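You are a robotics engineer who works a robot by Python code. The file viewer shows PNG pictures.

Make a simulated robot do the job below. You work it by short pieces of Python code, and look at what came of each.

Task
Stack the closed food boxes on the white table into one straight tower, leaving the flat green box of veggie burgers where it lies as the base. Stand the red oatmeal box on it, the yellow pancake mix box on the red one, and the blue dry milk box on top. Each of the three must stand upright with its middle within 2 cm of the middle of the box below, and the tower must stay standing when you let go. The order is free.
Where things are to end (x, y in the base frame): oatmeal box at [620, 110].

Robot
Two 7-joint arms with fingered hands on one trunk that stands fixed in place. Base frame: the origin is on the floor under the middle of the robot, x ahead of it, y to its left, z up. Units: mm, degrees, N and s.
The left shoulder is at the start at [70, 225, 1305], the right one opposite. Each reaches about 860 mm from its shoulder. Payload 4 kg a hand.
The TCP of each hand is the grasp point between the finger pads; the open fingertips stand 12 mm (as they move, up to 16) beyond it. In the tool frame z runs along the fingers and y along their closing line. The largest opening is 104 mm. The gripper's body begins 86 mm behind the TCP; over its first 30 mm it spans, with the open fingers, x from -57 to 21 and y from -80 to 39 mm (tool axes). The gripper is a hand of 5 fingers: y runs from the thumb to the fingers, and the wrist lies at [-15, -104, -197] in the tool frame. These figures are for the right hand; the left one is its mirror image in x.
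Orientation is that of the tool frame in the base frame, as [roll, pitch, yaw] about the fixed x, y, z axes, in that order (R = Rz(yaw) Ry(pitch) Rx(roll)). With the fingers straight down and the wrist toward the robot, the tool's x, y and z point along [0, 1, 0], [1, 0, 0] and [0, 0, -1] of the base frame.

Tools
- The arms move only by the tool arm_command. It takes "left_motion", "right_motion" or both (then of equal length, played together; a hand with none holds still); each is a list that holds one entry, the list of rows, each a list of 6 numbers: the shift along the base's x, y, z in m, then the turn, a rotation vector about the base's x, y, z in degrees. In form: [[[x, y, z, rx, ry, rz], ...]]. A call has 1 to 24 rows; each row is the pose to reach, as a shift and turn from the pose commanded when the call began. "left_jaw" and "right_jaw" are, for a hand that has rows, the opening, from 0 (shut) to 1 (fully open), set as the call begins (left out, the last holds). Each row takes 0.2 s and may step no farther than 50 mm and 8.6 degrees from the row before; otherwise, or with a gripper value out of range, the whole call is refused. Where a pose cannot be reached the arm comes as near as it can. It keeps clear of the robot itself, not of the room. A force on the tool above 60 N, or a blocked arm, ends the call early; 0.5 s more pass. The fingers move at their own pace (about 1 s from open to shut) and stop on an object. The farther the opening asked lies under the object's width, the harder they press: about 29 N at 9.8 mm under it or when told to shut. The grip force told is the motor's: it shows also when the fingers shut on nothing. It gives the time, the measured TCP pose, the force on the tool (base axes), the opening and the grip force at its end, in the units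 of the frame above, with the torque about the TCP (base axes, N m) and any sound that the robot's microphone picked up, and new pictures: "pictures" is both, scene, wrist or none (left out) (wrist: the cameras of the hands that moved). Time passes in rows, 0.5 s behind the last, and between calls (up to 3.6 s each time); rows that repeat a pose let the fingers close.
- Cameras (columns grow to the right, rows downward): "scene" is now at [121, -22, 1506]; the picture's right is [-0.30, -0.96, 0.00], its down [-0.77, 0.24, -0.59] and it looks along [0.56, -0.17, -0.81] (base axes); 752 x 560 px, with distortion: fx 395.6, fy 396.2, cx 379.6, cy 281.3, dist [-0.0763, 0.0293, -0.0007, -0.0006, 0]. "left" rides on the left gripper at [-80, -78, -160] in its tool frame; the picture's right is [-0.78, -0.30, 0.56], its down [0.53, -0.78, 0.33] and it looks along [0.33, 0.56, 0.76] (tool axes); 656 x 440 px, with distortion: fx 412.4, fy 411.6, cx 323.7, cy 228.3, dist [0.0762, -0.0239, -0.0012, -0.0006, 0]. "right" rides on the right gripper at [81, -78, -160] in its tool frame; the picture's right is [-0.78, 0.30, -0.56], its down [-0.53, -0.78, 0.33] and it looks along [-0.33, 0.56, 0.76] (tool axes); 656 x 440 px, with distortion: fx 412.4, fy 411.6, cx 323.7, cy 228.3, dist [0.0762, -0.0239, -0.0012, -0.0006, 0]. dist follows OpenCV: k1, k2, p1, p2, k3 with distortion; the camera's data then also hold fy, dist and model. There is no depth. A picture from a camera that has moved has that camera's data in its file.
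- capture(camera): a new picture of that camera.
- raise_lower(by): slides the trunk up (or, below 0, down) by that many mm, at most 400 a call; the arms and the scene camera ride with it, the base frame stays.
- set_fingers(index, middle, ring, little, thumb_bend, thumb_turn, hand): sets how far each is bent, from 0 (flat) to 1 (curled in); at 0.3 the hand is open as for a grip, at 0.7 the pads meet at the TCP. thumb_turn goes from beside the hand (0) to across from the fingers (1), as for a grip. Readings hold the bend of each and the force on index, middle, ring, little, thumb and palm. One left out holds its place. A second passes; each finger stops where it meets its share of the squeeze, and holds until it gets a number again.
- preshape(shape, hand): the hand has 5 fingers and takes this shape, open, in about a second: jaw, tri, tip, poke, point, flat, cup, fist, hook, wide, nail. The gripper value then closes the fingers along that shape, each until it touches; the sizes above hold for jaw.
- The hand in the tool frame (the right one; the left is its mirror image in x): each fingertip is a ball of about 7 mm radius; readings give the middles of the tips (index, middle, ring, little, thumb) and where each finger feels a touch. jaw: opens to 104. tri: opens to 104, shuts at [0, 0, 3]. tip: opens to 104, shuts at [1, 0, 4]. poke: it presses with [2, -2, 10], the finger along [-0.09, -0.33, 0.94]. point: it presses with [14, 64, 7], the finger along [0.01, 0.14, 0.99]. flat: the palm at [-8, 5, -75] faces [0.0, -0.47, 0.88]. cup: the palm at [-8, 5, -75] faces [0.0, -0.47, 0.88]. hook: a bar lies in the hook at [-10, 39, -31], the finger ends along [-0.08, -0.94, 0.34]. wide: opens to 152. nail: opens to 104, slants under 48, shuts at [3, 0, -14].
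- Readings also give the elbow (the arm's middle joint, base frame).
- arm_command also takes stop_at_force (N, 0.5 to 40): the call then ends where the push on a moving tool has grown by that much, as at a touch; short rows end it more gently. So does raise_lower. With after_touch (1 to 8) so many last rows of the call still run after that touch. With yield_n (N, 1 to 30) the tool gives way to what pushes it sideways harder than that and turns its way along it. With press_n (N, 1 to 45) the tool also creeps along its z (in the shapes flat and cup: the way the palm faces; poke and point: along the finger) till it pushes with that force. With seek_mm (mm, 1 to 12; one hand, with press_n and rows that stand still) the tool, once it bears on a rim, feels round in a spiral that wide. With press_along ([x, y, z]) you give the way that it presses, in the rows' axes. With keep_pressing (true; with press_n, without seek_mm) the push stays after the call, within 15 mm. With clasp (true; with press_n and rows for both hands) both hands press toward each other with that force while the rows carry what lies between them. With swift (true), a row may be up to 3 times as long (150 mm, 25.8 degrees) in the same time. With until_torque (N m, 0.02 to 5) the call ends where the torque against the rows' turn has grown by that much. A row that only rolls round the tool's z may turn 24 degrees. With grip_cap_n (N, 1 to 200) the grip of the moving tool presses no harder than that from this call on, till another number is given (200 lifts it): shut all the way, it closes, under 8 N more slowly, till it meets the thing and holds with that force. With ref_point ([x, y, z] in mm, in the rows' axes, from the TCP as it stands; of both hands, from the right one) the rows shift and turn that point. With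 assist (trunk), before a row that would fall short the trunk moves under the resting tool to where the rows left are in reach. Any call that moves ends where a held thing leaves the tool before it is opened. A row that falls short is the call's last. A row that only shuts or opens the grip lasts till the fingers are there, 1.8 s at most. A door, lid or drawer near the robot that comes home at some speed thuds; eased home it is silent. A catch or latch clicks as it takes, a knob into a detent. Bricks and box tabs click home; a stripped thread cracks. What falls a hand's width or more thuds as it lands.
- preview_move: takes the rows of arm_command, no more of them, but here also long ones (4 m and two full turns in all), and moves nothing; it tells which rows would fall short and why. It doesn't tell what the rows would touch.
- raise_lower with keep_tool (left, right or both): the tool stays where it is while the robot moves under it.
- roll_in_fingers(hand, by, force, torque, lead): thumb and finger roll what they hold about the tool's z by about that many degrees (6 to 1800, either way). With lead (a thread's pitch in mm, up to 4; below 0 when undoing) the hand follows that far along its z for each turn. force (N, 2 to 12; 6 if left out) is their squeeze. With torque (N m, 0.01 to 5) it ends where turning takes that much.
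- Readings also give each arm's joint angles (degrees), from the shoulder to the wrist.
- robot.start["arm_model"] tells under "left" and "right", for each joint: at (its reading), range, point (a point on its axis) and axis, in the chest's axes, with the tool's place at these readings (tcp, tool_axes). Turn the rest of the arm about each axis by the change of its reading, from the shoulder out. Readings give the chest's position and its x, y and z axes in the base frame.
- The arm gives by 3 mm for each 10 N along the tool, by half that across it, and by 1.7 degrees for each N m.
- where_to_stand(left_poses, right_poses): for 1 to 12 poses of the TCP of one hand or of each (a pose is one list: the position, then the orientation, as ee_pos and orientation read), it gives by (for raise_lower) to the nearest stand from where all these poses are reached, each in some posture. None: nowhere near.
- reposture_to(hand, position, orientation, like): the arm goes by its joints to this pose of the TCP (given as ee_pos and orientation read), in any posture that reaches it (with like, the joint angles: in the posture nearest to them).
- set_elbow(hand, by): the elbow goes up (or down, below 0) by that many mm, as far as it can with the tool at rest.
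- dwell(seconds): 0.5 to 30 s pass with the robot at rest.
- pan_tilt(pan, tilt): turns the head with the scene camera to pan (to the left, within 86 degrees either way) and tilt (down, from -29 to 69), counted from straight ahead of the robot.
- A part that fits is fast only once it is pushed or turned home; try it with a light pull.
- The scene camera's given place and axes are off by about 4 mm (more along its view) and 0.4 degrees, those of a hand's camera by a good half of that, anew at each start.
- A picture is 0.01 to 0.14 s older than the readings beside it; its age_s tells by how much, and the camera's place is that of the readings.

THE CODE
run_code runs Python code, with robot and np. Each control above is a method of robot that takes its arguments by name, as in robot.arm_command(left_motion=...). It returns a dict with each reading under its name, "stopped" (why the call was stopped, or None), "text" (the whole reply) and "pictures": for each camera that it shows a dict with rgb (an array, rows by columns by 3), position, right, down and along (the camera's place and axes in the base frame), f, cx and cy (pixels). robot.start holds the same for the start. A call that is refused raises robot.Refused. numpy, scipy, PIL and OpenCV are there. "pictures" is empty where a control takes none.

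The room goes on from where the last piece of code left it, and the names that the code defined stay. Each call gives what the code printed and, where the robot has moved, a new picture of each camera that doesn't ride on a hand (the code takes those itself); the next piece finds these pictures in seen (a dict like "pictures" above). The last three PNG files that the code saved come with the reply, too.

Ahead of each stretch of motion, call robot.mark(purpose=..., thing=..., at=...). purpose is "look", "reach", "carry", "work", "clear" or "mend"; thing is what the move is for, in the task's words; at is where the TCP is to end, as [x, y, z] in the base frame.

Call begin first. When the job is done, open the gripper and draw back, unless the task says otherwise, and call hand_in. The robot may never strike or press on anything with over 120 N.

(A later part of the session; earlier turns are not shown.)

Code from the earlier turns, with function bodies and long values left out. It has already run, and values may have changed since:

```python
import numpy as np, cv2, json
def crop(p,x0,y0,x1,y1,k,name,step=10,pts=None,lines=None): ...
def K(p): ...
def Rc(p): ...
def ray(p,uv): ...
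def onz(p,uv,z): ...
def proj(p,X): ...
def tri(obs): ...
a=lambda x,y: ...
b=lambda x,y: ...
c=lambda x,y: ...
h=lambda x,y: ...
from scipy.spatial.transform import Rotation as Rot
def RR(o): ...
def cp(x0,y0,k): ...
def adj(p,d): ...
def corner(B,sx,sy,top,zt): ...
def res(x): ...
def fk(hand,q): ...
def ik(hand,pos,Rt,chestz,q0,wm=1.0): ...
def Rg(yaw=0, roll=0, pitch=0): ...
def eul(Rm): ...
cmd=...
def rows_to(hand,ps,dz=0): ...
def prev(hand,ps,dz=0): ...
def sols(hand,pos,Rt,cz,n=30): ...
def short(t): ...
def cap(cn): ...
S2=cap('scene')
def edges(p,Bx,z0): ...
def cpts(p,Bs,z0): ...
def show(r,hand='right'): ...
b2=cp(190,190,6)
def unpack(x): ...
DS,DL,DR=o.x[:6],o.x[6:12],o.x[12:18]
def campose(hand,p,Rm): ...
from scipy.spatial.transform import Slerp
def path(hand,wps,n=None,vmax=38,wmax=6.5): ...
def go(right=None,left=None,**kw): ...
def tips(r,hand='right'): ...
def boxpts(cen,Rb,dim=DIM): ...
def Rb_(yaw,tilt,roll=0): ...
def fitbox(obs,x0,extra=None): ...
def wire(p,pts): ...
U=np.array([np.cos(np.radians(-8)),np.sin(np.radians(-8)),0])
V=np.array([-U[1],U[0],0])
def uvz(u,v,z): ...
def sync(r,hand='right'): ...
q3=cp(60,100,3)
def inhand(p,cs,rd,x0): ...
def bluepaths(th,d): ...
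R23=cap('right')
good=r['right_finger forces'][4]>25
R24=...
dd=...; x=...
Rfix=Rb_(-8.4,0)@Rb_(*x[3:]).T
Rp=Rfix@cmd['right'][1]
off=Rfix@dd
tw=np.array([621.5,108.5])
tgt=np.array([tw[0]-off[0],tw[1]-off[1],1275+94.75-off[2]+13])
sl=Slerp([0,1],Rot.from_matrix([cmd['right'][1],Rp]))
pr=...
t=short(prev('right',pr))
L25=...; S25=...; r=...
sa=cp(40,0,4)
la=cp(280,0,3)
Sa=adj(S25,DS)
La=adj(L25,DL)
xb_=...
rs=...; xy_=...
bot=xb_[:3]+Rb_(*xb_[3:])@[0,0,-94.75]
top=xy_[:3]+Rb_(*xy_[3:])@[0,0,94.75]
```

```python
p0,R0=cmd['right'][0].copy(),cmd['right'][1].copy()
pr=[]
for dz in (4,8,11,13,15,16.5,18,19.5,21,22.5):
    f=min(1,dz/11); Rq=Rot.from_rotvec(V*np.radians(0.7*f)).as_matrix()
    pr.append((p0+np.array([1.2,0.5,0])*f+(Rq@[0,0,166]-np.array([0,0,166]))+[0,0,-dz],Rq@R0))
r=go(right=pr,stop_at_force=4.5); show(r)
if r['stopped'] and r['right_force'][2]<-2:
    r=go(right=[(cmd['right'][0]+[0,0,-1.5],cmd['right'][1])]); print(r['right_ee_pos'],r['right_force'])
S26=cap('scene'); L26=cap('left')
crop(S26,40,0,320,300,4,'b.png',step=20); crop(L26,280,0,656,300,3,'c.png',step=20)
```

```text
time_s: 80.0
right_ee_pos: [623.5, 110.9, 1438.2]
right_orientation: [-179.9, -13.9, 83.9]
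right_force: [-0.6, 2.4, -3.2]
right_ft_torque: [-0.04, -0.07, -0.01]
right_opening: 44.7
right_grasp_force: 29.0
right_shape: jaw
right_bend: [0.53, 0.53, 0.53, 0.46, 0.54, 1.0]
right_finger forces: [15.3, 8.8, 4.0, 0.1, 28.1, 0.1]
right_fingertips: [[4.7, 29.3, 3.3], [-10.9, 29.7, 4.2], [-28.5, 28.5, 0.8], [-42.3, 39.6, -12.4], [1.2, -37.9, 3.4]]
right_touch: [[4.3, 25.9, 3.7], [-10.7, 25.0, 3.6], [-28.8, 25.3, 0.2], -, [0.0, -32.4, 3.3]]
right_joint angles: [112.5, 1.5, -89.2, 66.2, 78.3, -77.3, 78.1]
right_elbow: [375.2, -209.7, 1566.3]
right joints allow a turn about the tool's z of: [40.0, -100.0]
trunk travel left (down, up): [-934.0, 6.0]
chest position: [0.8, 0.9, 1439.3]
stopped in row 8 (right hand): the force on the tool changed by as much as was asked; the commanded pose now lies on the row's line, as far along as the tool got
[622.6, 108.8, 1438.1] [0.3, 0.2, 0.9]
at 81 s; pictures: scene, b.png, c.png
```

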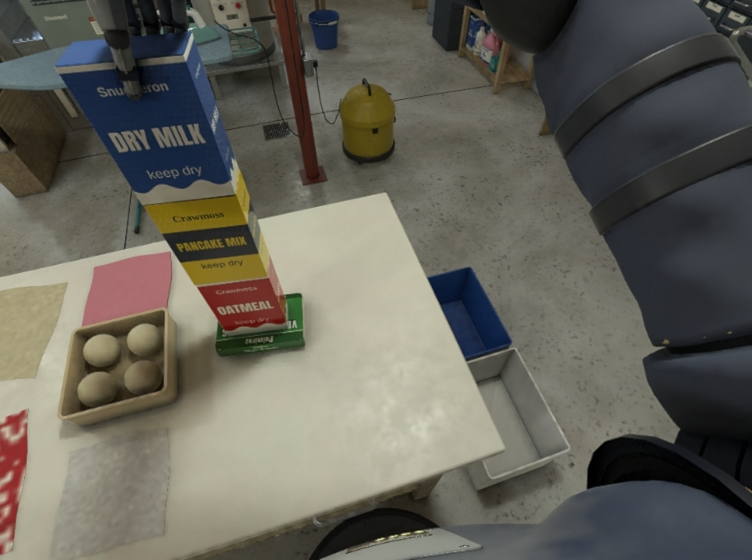

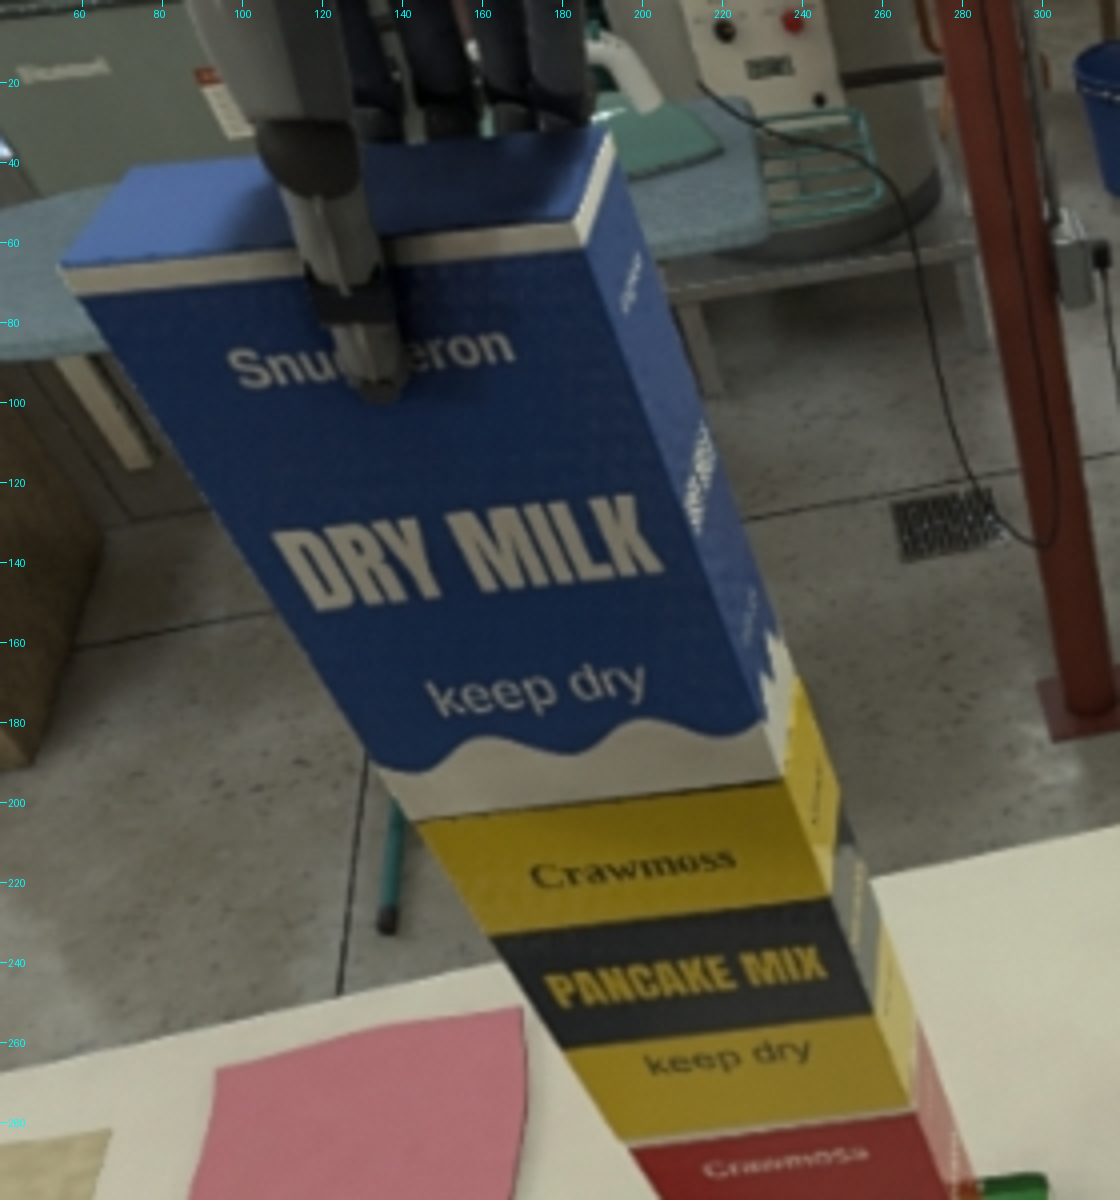

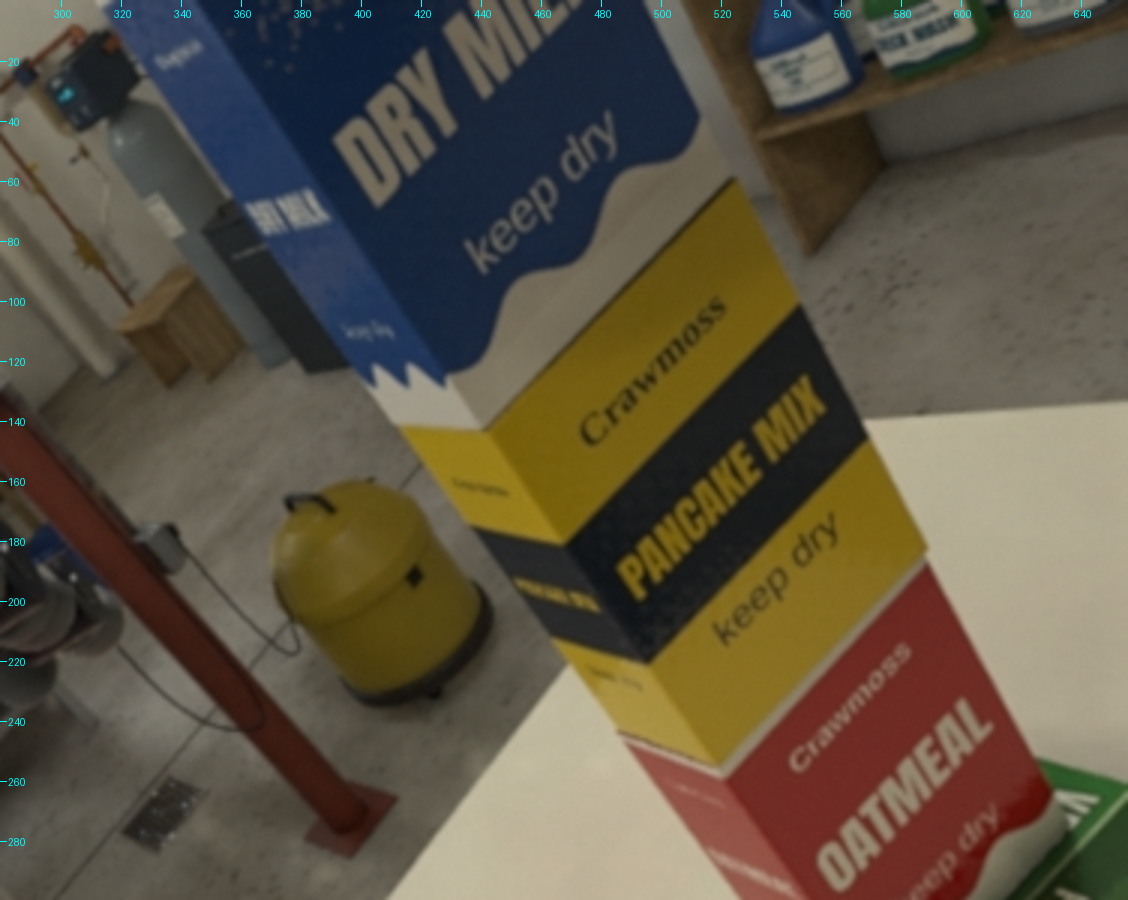

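```python
robot.mark(purpose='clear',thing='blue dry milk box',at=[510,-170,1470])
r=go(right=[cmd['right']]*3,right_jaw=0.95); print(r['stopped'],r['right_ee_pos'],r['right_force'],r['right_finger forces'],r['right_opening'])
if r['right_opening']>85 and max(r['right_finger forces'])<0.5:
    p0,R0=cmd['right']
    pr=path('right',[(p0+[-1,-12,48],R0),(p0+[-14,-80,66],R0),([560,-90,1495],Rg(-3,14)),([510,-170,1470],Rg(0,14))],vmax=32)
    t=short(prev('right',pr)); print(t); print(np.array([p for p,_ in pr]))
    if t.startswith('every'):
        r=go(right=pr); show(r)
S27=cap('scene'); L27=cap('left')
crop(S27,40,0,340,380,3,'b.png',step=20); crop(L27,280,0,656,400,3,'c.png',step=20)
```

```text
None [624.7, 110.5, 1438.7] [-0.8, -0.3, 0.2] [0.1, 0.0, 0.0, 0.1, 0.0, 0.0] 93.4
every row is in reach
[[ 623.5  110.5 1445.9]
 [ 623.1  105.9 1470.5]
 [ 621.6   92.1 1489.6]
 [ 615.9   60.2 1499.6]
 [ 608.2   26.  1502.7]
 [ 598.4   -4.5 1501.9]
 [ 586.3  -34.9 1500.2]
 [ 572.6  -64.6 1497.7]
 [ 558.4  -93.1 1494.6]
 [ 543.1 -120.5 1488.8]
 [ 526.3 -146.9 1479.7]
 [ 514.2 -164.3 1472.5]
 [ 510.  -170.  1470. ]]
time_s: 87.5
right_ee_pos: [511.5, -172.7, 1466.9]
right_orientation: [179.9, -14.0, 89.6]
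right_force: [0.6, -0.1, 0.2]
right_ft_torque: [-0.01, 0.01, 0.0]
right_opening: 93.4
right_grasp_force: 0.0
right_shape: jaw
right_bend: [0.33, 0.32, 0.32, 0.34, 0.35, 0.97]
right_finger forces: [0.0, 0.0, 0.0, 0.0, 0.0, 0.0]
right_fingertips: [[4.8, 56.8, 3.3], [-11.2, 56.5, 4.2], [-28.2, 56.8, 0.3], [-42.6, 52.7, -17.4], [0.2, -57.4, 2.2]]
right_joint angles: [114.6, 53.8, -79.8, 110.4, 88.5, -83.0, 64.3]
right_elbow: [259.2, -479.8, 1529.2]
right joints allow a turn about the tool's z of: [130.0, -140.0]
trunk travel left (down, up): [-934.0, 6.0]
chest position: [1.1, 0.7, 1439.3]
at 87 s; pictures: scene, b.png, c.png
```

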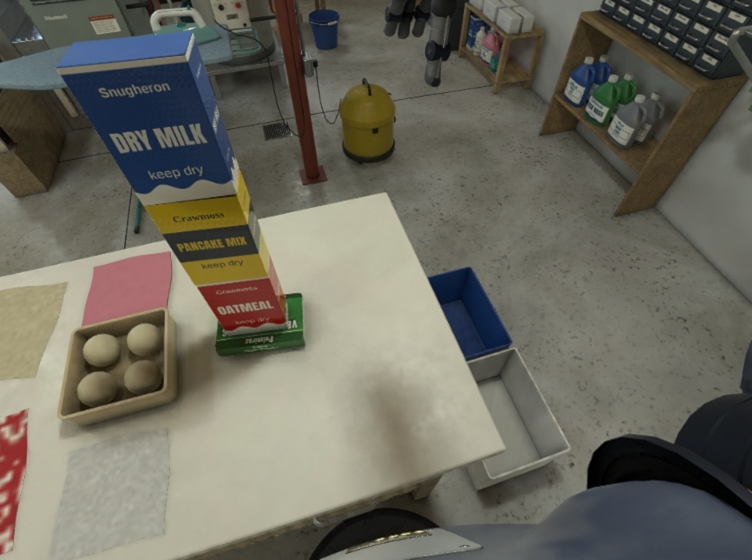

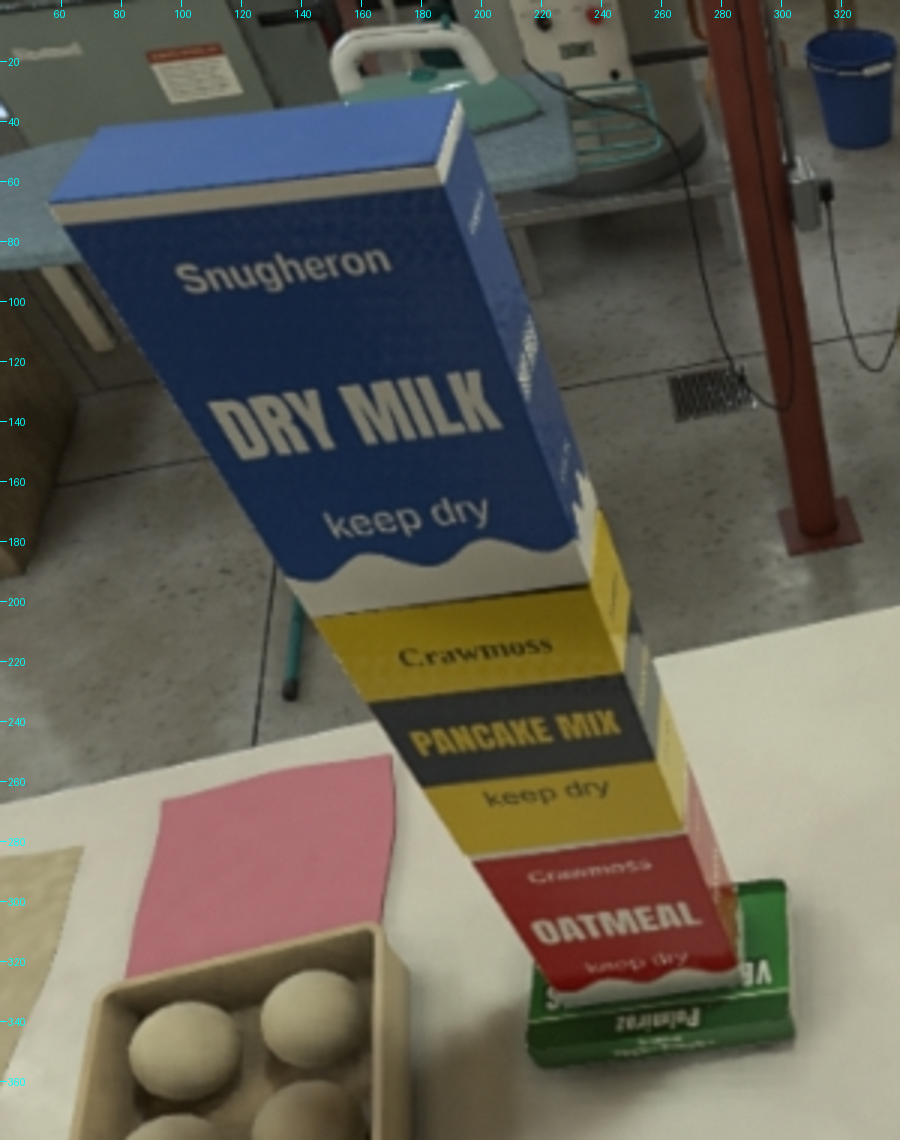

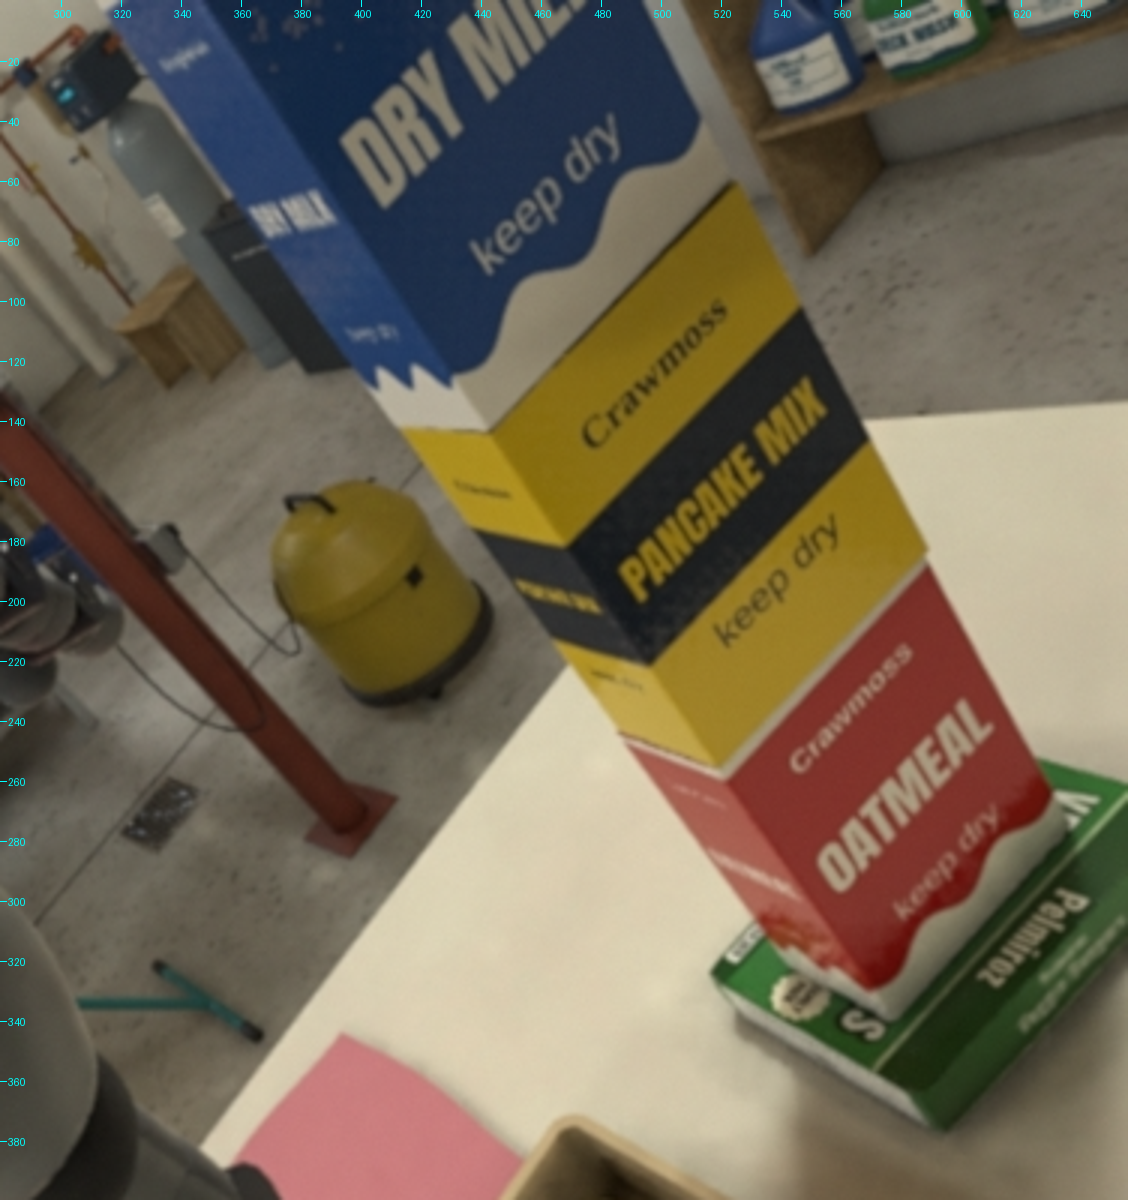

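```python
S28=cap('scene'); L28=cap('left')
sa=cp(40,0,3); la=cp(280,0,3); Sa=adj(S27,DS); La=adj(L27,DL)
zg=893
gn=(onz(Sa,sa(526,1047),zg)+onz(Sa,sa(790,1015),zg))/2; rn=(onz(Sa,sa(565,1006),zg)+onz(Sa,sa(738,987),zg))/2
gc=gn+U*61.3; rc=rn+U*30
print('green middle',gc,'red middle',rc,'offset',np.linalg.norm(gc-rc).round(1))
print('green far-right now/start',onz(Sa,sa(786,879),zg),onz(adj(S2,DS),b2(668,613),zg))
for nm,a_,b_ in [('red/yellow joint',(sa(470,857),la(719,768)),(sa(687,831),la(929,552))),('yellow/blue joint',(sa(312,617),la(492,433)),(sa(588,585),la(739,181)))]:
    m=(tri([(Sa,a_[0]),(La,a_[1])])[0]+tri([(Sa,b_[0]),(La,b_[1])])[0])/2+U*30; print(nm,m)
print('picture change',np.abs(cv2.GaussianBlur(S28['rgb'].astype(float)-S27['rgb'],(5,5),0))[20:360,50:310].max())
crop(S28,40,0,340,380,3,'b.png',step=20)
```

```text
green middle [625.9 106.2 893. ] red middle [624.3 111.8 893. ] offset 5.8
green far-right now/start [668.    3.5 893. ] [670.6   4.1 893. ]
red/yellow joint [ 622.   107.7 1082.2]
yellow/blue joint [ 619.9  110.2 1273.9]
picture change 2.22265625
at 87 s; pictures: b.png
```

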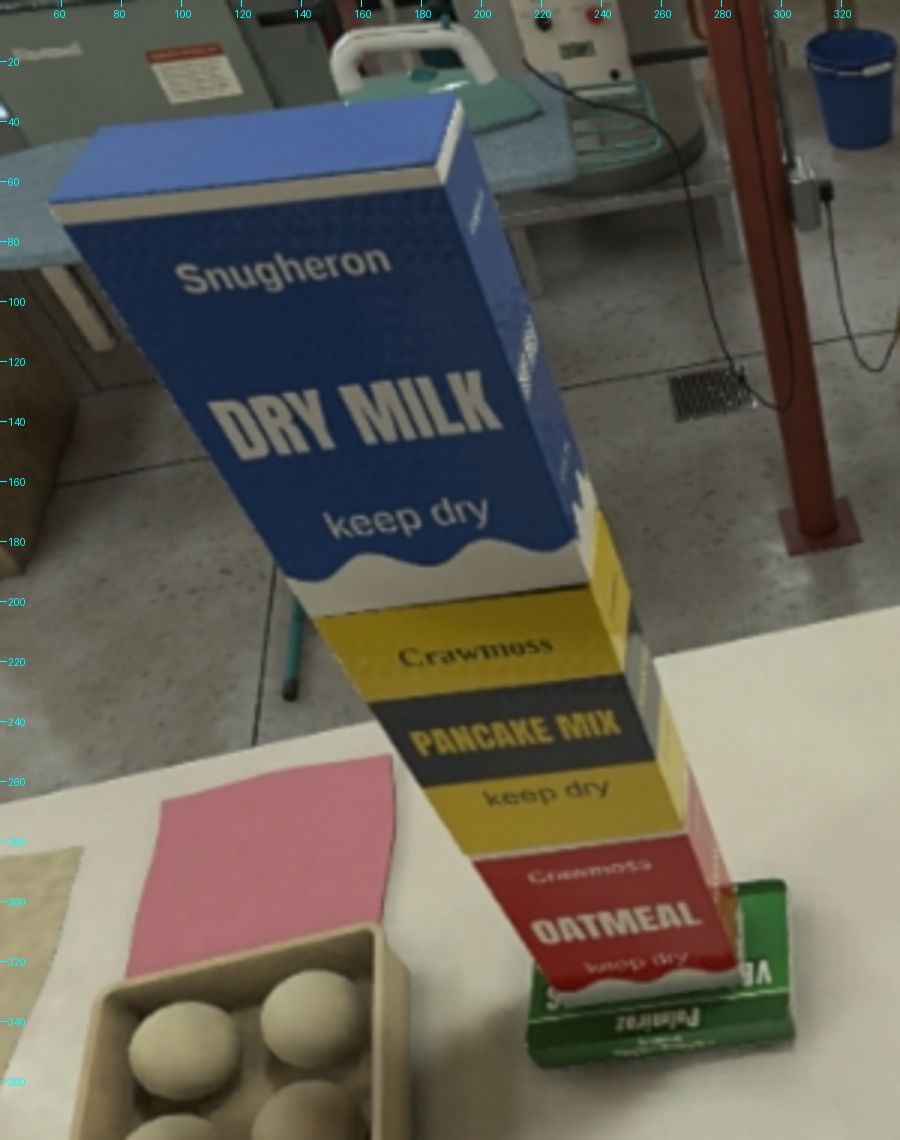

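Request:
hand_in()

```text
Handed in.
```

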